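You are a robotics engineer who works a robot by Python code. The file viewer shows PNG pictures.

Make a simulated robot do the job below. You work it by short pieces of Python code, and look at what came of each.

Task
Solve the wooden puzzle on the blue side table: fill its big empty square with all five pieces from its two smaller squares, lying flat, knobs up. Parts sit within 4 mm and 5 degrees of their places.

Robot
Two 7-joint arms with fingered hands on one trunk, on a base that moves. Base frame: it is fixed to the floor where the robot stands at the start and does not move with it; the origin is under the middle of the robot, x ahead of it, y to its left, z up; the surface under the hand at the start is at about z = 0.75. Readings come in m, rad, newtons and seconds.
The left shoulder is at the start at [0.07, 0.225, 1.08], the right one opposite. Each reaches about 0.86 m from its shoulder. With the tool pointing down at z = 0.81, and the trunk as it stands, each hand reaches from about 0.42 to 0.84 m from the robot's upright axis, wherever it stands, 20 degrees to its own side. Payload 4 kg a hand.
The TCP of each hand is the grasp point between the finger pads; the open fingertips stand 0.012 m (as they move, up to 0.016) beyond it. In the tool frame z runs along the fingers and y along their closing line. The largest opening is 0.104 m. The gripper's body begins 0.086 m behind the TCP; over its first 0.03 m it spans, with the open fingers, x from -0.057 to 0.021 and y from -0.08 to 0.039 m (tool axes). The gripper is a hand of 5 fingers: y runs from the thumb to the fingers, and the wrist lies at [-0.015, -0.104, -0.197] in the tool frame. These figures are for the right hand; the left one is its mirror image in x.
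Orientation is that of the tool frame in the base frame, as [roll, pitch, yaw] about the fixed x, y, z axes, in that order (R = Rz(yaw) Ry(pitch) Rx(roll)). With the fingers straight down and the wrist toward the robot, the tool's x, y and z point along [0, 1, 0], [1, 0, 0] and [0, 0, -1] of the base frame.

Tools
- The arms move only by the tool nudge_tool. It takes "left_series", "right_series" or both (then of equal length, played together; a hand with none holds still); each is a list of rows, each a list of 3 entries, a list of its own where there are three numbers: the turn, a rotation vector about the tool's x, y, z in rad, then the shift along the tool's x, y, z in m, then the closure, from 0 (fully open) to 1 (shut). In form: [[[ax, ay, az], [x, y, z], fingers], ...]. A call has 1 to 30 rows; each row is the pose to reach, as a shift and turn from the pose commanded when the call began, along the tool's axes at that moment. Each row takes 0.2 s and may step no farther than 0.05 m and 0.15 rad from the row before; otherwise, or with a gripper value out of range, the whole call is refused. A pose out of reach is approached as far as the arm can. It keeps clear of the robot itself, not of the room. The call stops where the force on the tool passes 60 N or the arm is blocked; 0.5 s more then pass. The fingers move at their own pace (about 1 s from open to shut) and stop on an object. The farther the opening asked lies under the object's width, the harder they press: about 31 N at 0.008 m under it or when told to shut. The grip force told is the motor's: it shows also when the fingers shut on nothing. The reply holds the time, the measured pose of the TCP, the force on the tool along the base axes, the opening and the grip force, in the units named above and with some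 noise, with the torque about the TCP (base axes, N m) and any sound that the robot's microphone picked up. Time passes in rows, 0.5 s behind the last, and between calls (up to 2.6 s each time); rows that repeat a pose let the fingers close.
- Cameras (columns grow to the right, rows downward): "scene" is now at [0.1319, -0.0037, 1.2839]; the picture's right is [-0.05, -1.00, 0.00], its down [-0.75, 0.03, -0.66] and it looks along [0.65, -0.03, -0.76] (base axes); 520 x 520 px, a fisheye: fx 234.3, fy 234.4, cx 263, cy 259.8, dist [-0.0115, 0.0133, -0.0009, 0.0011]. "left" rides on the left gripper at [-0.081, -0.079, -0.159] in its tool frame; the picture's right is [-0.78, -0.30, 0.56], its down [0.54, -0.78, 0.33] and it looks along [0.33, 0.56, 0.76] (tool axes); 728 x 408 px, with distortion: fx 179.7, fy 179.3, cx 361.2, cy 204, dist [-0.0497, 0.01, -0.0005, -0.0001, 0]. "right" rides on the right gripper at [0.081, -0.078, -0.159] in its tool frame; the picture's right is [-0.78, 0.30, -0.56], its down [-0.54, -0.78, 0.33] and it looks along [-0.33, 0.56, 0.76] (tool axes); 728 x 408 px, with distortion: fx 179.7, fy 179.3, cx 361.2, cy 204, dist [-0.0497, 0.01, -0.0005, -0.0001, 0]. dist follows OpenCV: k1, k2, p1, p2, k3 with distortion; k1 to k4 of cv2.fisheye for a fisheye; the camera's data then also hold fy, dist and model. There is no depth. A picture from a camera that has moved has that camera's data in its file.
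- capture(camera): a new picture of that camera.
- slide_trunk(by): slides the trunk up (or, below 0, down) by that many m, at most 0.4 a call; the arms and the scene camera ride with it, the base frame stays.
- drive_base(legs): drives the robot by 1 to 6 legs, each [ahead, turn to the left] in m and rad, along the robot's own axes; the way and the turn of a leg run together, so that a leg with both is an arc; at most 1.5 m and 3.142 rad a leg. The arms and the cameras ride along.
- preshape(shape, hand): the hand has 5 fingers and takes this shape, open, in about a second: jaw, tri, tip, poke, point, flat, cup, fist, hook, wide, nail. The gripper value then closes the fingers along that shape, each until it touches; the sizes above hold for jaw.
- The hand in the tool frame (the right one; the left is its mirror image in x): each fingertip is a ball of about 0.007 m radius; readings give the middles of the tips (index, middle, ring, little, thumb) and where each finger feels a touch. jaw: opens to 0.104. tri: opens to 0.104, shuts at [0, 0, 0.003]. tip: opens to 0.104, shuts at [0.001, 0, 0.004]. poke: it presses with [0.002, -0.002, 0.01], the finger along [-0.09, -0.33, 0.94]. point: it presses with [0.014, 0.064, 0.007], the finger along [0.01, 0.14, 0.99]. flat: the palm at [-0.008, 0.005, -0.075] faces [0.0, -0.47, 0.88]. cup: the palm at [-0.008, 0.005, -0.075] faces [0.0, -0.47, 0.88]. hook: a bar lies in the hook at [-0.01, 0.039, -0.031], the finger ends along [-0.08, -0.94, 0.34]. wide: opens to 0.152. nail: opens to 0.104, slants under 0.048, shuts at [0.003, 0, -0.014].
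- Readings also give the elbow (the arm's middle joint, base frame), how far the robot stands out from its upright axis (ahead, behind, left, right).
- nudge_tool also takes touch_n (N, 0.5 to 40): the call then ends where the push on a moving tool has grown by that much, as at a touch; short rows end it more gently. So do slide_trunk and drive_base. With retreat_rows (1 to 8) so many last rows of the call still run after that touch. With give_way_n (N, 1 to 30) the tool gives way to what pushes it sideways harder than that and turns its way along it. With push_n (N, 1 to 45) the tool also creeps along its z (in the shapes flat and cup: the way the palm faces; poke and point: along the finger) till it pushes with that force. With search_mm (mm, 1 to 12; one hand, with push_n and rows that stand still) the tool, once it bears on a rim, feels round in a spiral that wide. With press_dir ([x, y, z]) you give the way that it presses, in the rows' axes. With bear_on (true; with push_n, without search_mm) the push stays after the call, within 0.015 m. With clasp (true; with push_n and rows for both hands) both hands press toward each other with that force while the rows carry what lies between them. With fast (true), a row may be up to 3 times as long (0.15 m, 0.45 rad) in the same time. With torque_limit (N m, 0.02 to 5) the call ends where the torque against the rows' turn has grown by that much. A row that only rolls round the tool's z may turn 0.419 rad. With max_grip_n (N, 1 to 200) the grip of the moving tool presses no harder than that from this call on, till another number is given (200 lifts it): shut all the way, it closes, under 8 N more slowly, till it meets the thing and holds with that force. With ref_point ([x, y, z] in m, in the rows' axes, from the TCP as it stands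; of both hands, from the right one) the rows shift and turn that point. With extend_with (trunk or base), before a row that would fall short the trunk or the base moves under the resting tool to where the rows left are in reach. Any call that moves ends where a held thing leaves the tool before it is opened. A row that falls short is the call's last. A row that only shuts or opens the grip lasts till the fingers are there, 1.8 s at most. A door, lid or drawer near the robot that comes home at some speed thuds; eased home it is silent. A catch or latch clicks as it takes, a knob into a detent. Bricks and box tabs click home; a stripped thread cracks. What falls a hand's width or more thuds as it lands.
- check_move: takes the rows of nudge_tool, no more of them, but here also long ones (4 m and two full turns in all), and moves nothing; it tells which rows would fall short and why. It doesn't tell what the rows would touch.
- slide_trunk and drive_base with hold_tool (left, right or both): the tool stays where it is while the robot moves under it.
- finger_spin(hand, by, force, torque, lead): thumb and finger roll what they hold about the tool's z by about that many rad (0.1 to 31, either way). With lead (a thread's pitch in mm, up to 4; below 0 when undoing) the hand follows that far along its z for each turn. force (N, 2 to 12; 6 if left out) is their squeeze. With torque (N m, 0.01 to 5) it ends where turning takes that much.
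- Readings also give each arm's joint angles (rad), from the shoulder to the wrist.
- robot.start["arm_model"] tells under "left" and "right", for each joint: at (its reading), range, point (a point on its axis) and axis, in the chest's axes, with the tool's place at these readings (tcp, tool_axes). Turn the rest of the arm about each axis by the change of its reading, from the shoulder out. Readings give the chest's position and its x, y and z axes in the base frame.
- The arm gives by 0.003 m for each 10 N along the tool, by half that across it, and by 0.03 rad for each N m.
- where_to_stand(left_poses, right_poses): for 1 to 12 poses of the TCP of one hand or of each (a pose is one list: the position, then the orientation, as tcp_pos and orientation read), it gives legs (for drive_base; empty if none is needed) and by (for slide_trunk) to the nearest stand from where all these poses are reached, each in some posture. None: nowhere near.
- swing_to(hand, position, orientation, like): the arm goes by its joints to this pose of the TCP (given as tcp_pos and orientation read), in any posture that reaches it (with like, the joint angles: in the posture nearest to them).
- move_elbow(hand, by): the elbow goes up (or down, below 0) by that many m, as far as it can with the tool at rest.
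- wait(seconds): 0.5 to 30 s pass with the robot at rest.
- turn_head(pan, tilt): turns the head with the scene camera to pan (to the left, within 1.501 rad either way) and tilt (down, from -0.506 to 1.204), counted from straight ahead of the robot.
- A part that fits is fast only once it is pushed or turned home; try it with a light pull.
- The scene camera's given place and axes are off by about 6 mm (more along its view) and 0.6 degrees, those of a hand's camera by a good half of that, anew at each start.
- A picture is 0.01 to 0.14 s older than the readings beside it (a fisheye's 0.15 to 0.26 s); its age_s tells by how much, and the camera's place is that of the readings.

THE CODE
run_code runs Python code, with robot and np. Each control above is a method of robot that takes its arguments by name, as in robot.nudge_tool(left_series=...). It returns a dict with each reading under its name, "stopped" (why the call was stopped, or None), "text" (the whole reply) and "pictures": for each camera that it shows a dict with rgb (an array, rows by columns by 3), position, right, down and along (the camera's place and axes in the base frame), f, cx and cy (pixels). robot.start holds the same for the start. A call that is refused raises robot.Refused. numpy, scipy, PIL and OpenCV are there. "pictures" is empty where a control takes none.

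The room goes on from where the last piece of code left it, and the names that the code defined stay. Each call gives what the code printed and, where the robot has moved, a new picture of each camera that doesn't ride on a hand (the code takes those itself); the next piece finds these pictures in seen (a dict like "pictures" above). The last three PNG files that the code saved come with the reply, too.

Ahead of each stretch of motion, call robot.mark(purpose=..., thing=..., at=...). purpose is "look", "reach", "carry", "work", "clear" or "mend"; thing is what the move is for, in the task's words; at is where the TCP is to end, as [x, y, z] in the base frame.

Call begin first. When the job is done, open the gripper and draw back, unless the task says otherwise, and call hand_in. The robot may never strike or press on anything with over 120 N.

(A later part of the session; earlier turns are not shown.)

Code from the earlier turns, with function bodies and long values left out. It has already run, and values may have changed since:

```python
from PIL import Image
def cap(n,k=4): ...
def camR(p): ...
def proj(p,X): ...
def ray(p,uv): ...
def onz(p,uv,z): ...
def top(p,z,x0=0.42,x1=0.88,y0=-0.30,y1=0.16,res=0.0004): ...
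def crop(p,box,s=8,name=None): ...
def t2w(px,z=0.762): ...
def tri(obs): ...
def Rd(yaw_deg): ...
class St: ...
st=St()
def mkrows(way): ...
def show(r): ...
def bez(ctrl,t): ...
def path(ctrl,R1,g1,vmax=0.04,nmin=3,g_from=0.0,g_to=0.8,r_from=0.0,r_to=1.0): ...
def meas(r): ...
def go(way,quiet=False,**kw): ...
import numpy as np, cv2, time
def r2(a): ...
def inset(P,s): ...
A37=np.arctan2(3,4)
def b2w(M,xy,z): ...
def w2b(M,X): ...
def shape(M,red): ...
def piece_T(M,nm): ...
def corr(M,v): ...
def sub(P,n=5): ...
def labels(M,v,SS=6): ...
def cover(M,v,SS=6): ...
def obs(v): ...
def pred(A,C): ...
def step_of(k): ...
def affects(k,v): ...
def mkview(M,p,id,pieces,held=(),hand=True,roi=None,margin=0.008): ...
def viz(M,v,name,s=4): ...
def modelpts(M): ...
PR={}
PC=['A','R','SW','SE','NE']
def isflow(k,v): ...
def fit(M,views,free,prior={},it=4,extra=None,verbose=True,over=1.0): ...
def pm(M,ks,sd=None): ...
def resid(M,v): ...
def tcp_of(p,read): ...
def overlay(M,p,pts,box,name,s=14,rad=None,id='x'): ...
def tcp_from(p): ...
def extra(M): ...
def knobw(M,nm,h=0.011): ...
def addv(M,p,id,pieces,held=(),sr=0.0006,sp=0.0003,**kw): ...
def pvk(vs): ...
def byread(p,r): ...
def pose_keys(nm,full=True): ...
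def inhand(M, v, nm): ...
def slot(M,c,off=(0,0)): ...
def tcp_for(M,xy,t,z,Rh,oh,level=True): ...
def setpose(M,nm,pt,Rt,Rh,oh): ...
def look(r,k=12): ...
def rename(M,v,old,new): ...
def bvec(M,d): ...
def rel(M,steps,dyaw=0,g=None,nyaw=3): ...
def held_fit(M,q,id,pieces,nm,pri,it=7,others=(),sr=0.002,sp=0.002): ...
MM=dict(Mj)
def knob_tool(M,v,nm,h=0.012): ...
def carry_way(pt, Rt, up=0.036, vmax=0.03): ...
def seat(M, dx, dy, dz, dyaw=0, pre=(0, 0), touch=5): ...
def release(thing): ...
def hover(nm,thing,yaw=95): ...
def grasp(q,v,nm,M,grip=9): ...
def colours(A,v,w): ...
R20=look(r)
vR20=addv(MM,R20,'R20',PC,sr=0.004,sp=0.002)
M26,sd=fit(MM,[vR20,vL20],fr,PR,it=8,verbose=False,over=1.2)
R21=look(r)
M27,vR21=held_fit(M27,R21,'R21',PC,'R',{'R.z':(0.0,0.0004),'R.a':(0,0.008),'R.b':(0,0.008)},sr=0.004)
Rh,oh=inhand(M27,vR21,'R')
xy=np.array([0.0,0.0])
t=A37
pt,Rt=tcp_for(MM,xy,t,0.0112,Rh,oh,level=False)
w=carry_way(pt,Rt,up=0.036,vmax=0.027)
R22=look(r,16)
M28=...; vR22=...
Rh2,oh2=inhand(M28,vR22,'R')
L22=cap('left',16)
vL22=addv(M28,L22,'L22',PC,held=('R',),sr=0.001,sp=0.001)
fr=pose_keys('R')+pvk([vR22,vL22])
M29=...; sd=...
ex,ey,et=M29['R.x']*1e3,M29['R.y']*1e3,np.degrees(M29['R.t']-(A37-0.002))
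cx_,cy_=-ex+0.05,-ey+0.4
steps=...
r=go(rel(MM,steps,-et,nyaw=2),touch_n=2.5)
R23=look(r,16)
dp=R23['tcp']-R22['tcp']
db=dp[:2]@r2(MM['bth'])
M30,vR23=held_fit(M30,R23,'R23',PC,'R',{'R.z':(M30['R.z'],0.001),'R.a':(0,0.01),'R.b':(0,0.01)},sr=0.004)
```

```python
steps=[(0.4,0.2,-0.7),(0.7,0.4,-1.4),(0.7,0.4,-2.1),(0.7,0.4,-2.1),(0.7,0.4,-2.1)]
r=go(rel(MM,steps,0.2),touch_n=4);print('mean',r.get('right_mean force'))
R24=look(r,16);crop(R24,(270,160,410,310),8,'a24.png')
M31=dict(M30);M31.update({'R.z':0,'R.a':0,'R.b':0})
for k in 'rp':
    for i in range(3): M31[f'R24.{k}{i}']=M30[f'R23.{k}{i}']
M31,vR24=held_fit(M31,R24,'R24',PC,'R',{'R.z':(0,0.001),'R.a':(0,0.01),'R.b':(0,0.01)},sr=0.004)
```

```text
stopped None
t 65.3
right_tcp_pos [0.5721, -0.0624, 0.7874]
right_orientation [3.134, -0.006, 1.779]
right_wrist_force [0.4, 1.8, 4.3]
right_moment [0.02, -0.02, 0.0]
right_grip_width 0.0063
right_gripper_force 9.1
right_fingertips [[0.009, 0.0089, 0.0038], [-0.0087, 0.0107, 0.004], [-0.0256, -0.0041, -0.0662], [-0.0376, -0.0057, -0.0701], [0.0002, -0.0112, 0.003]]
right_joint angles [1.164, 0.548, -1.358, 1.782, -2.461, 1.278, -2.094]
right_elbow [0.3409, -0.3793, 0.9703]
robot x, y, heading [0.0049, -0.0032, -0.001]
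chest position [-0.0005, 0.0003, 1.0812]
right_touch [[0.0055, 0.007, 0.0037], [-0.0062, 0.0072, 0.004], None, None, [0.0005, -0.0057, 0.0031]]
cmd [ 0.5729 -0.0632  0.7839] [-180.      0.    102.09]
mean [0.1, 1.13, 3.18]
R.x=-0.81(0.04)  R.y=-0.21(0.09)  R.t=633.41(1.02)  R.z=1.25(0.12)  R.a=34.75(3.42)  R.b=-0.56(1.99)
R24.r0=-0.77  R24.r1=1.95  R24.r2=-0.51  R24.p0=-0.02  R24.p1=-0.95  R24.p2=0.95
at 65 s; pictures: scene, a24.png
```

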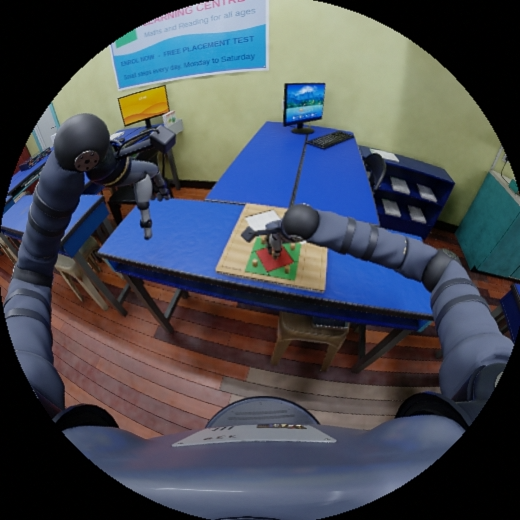

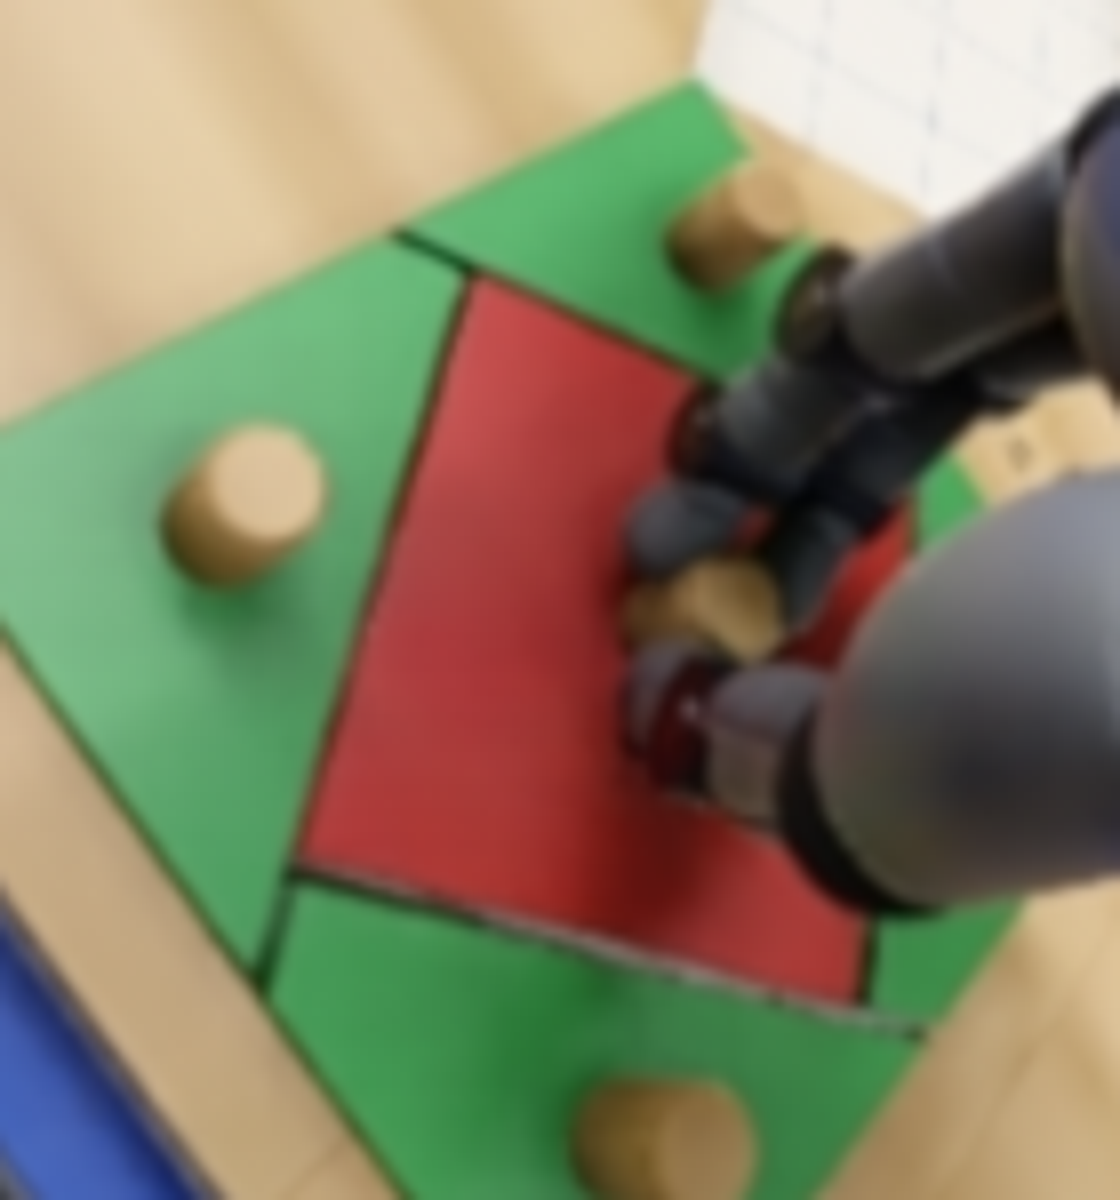

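```python
end=np.array([0.585,-0.19,0.93])
robot.mark(purpose='clear',thing='red square in the finished puzzle',at=list(map(float,end)))
p_=st.p.copy();g_=st.g
first=[(p_,st.R,0.72),(p_+[0,0,0.006],st.R,0.70),(p_+[0,0,0.018],st.R,0.70),(p_+[0,0,0.036],st.R,0.68)]
st.p=first[-1][0];st.g=0.68
rest=path([st.p+[0,0,0.07],end+[0,0.05,0],end],Rd(95),0.0,vmax=0.036,g_from=0.15,g_to=1.0)
st.p=p_;st.g=g_
w=first+rest[1:]
c=robot.check_move(right_series=mkrows(w))['text'];print(len(w),c[:30]);assert c.startswith('every')
r=go(w)
R25=look(r,16);L25=cap('left',16)
MF=dict(MM);MF.update({'R.x':-0.0005,'R.y':0,'R.t':A37,'R.z':0,'R.a':0,'R.b':0})
vR25=addv(MF,R25,'R25',PC,sr=0.004,sp=0.002);vL25=addv(MF,L25,'L25',PC,sr=0.002,sp=0.002)
fr=pvk([vR25,vL25])+[f'{n}.{k}' for n in PC for k in 'xyt']
MF,sd=fit(MF,[vR25,vL25],fr,PR,it=7,verbose=False,over=1.2)
fr=pvk([vR25,vL25])+[f'{n}.{k}' for n in PC for k in 'xytzab']
MF2,sd=fit(MF,[vR25,vL25],fr,PR,it=5,verbose=False,over=1.2)
pm(MF,pvk([vR25,vL25]))
for n,c in (('NE','sw'),('A','se'),('SW','ne'),('SE','nw'),('R','mid')):
    xy,t=slot(MF,c)
    print(c,'off mm',((np.array([MF[n+'.x'],MF[n+'.y']])-xy)*1e3).round(1),'turn deg',round(np.degrees((MF[n+'.t']-t+np.pi)%(2*np.pi)-np.pi),1),'| z mm',round(MF2[n+'.z']*1e3,1),'tilt deg',np.degrees([MF2[n+'.a'],MF2[n+'.b']]).round(1))
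Image.fromarray(top(corr(MF,vR25),MF['zf']+MF['t'],0.46,0.69,-0.18,0.05,0.0002)).save('f_top.png')
crop(L25,(420,70,590,215),7,'f_left.png')
```

```text
12 every row is in reach
right fi
stopped None
t 69.8
right_tcp_pos [0.5846, -0.1907, 0.9305]
right_orientation [3.14, -0.003, 1.663]
right_wrist_force [-0.6, -0.5, -0.5]
right_moment [-0.02, 0.0, -0.02]
right_grip_width 0.0953
right_gripper_force 0.1
right_fingertips [[0.0095, 0.0596, 0.0016], [-0.0078, 0.0595, 0.004], [-0.025, -0.0071, -0.0552], [-0.0363, -0.0074, -0.0611], [0.0006, -0.0601, 0.0013]]
right_joint angles [1.379, 0.827, -1.178, 1.862, -2.128, 1.431, -2.264]
right_elbow [0.3045, -0.4555, 1.0459]
robot x, y, heading [0.0049, -0.0032, -0.001]
chest position [-0.0001, 0.0001, 1.0812]
cmd [ 0.585 -0.19   0.93 ] [180.   0.  95.]
R25.r0=1.67  R25.r1=3.73  R25.r2=7.15  R25.p0=-2.31  R25.p1=0.55  R25.p2=0.60  L25.r0=1.70  L25.r1=0.89  L25.r2=1.15  L25.p0=0.35  L25.p1=-0.34  L25.p2=1.16
sw off mm [0.1 0. ] turn deg 0.0 | z mm -0.4 tilt deg [ 1.1 -0.9]
se off mm [ 0.6 -0.6] turn deg -0.2 | z mm 0.6 tilt deg [0.1 0.1]
ne off mm [0.9 0.3] turn deg -0.3 | z mm 0.6 tilt deg [-0.4 -0.1]
nw off mm [0.1 0.8] turn deg -0.1 | z mm 0.1 tilt deg [-0.3 -0.9]
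mid off mm [-0.3  0.2] turn deg -0.7 | z mm 0.7 tilt deg [0.9 0.2]
at 70 s; pictures: scene, f_top.png, f_left.png
```

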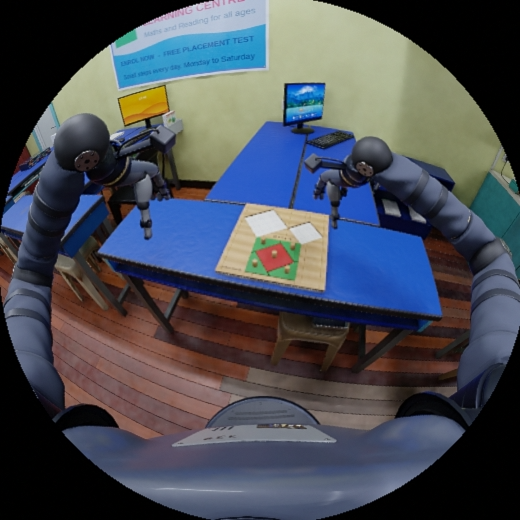

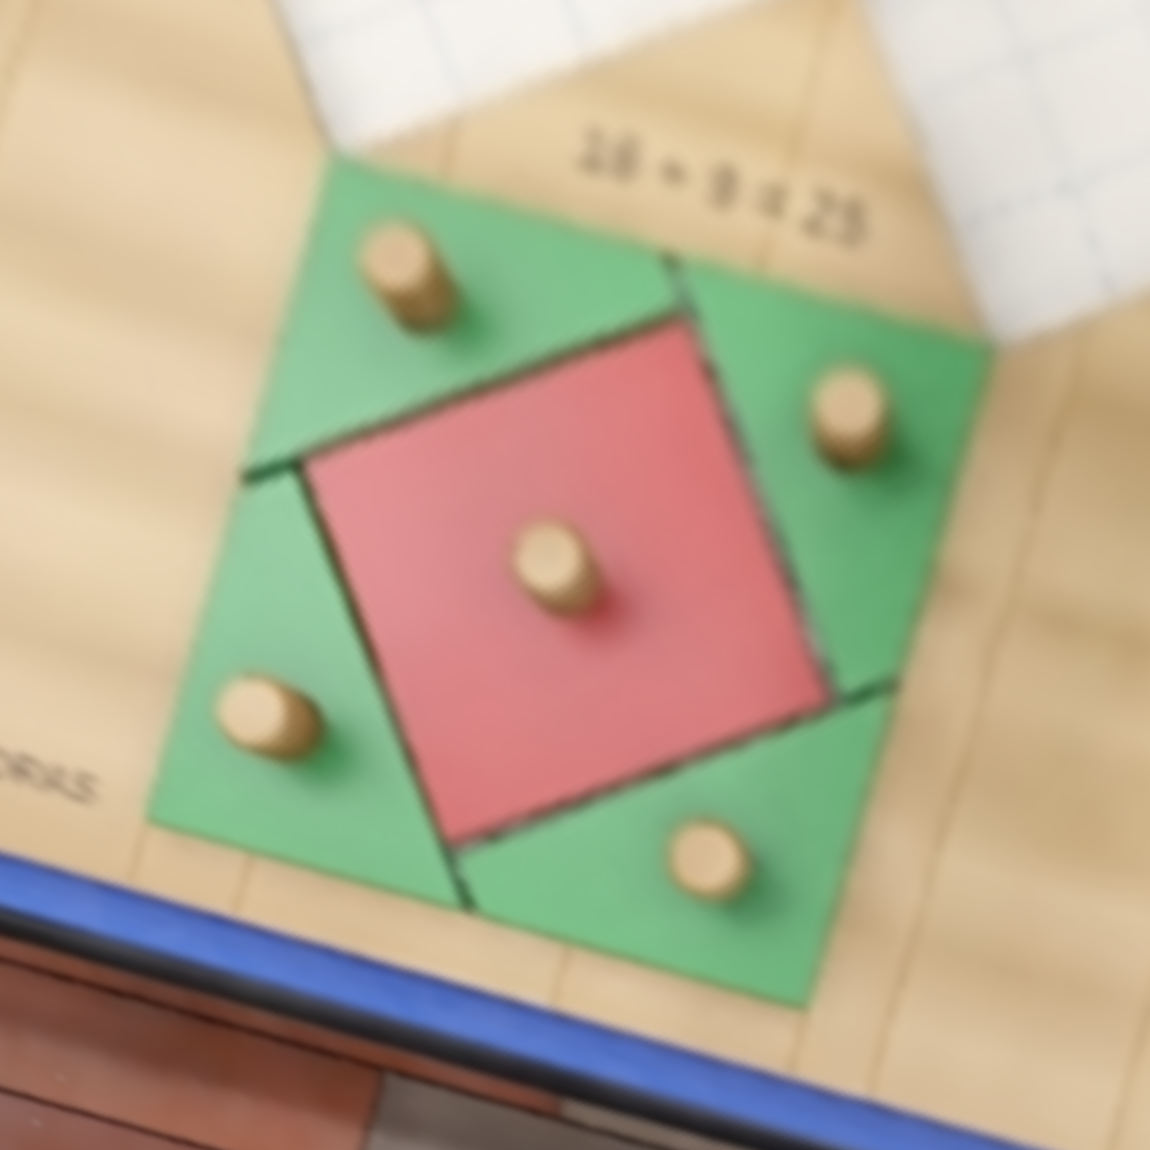

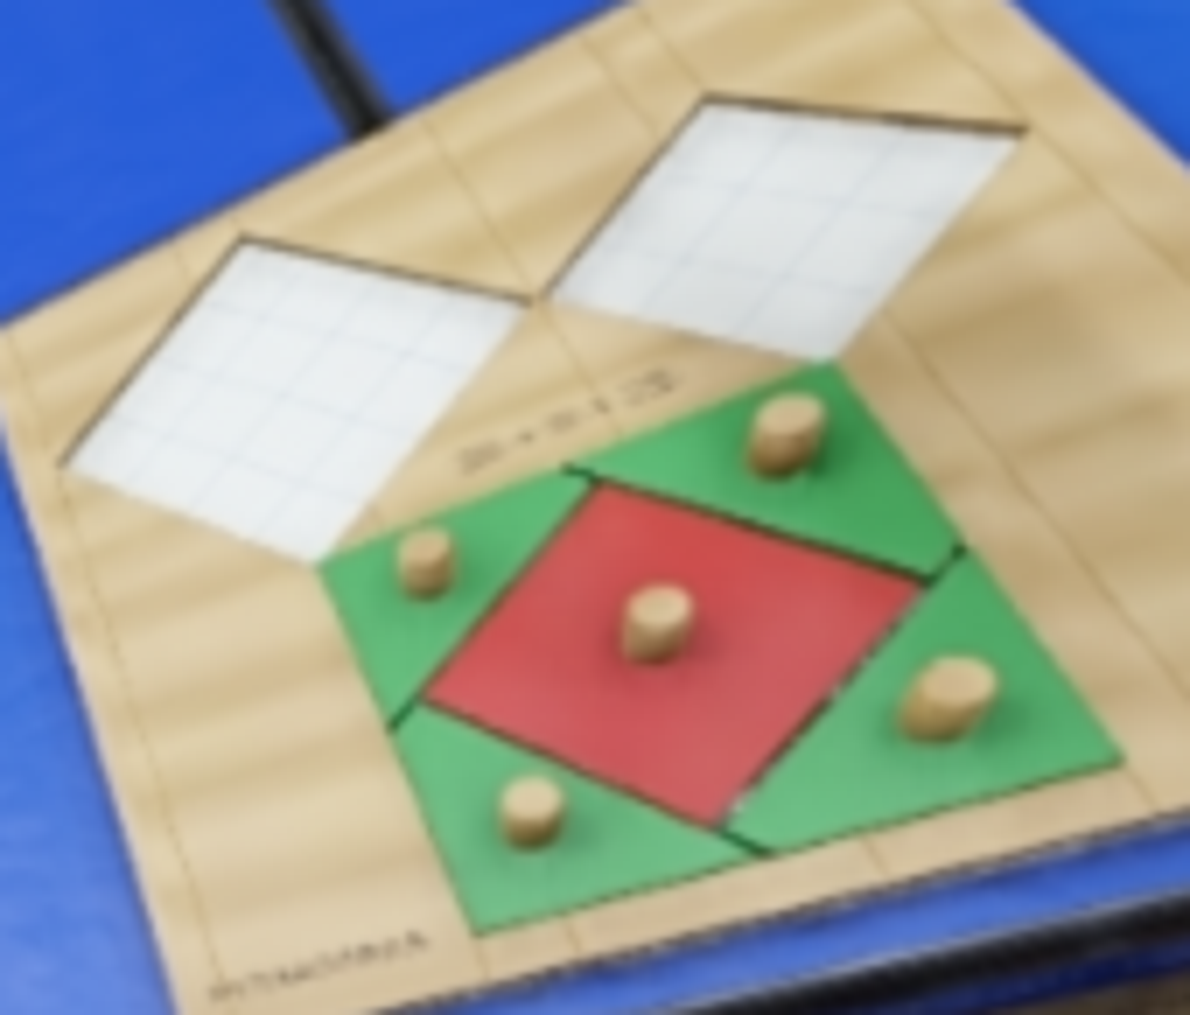

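Request:
hand_in()

```text
Handed in.
```

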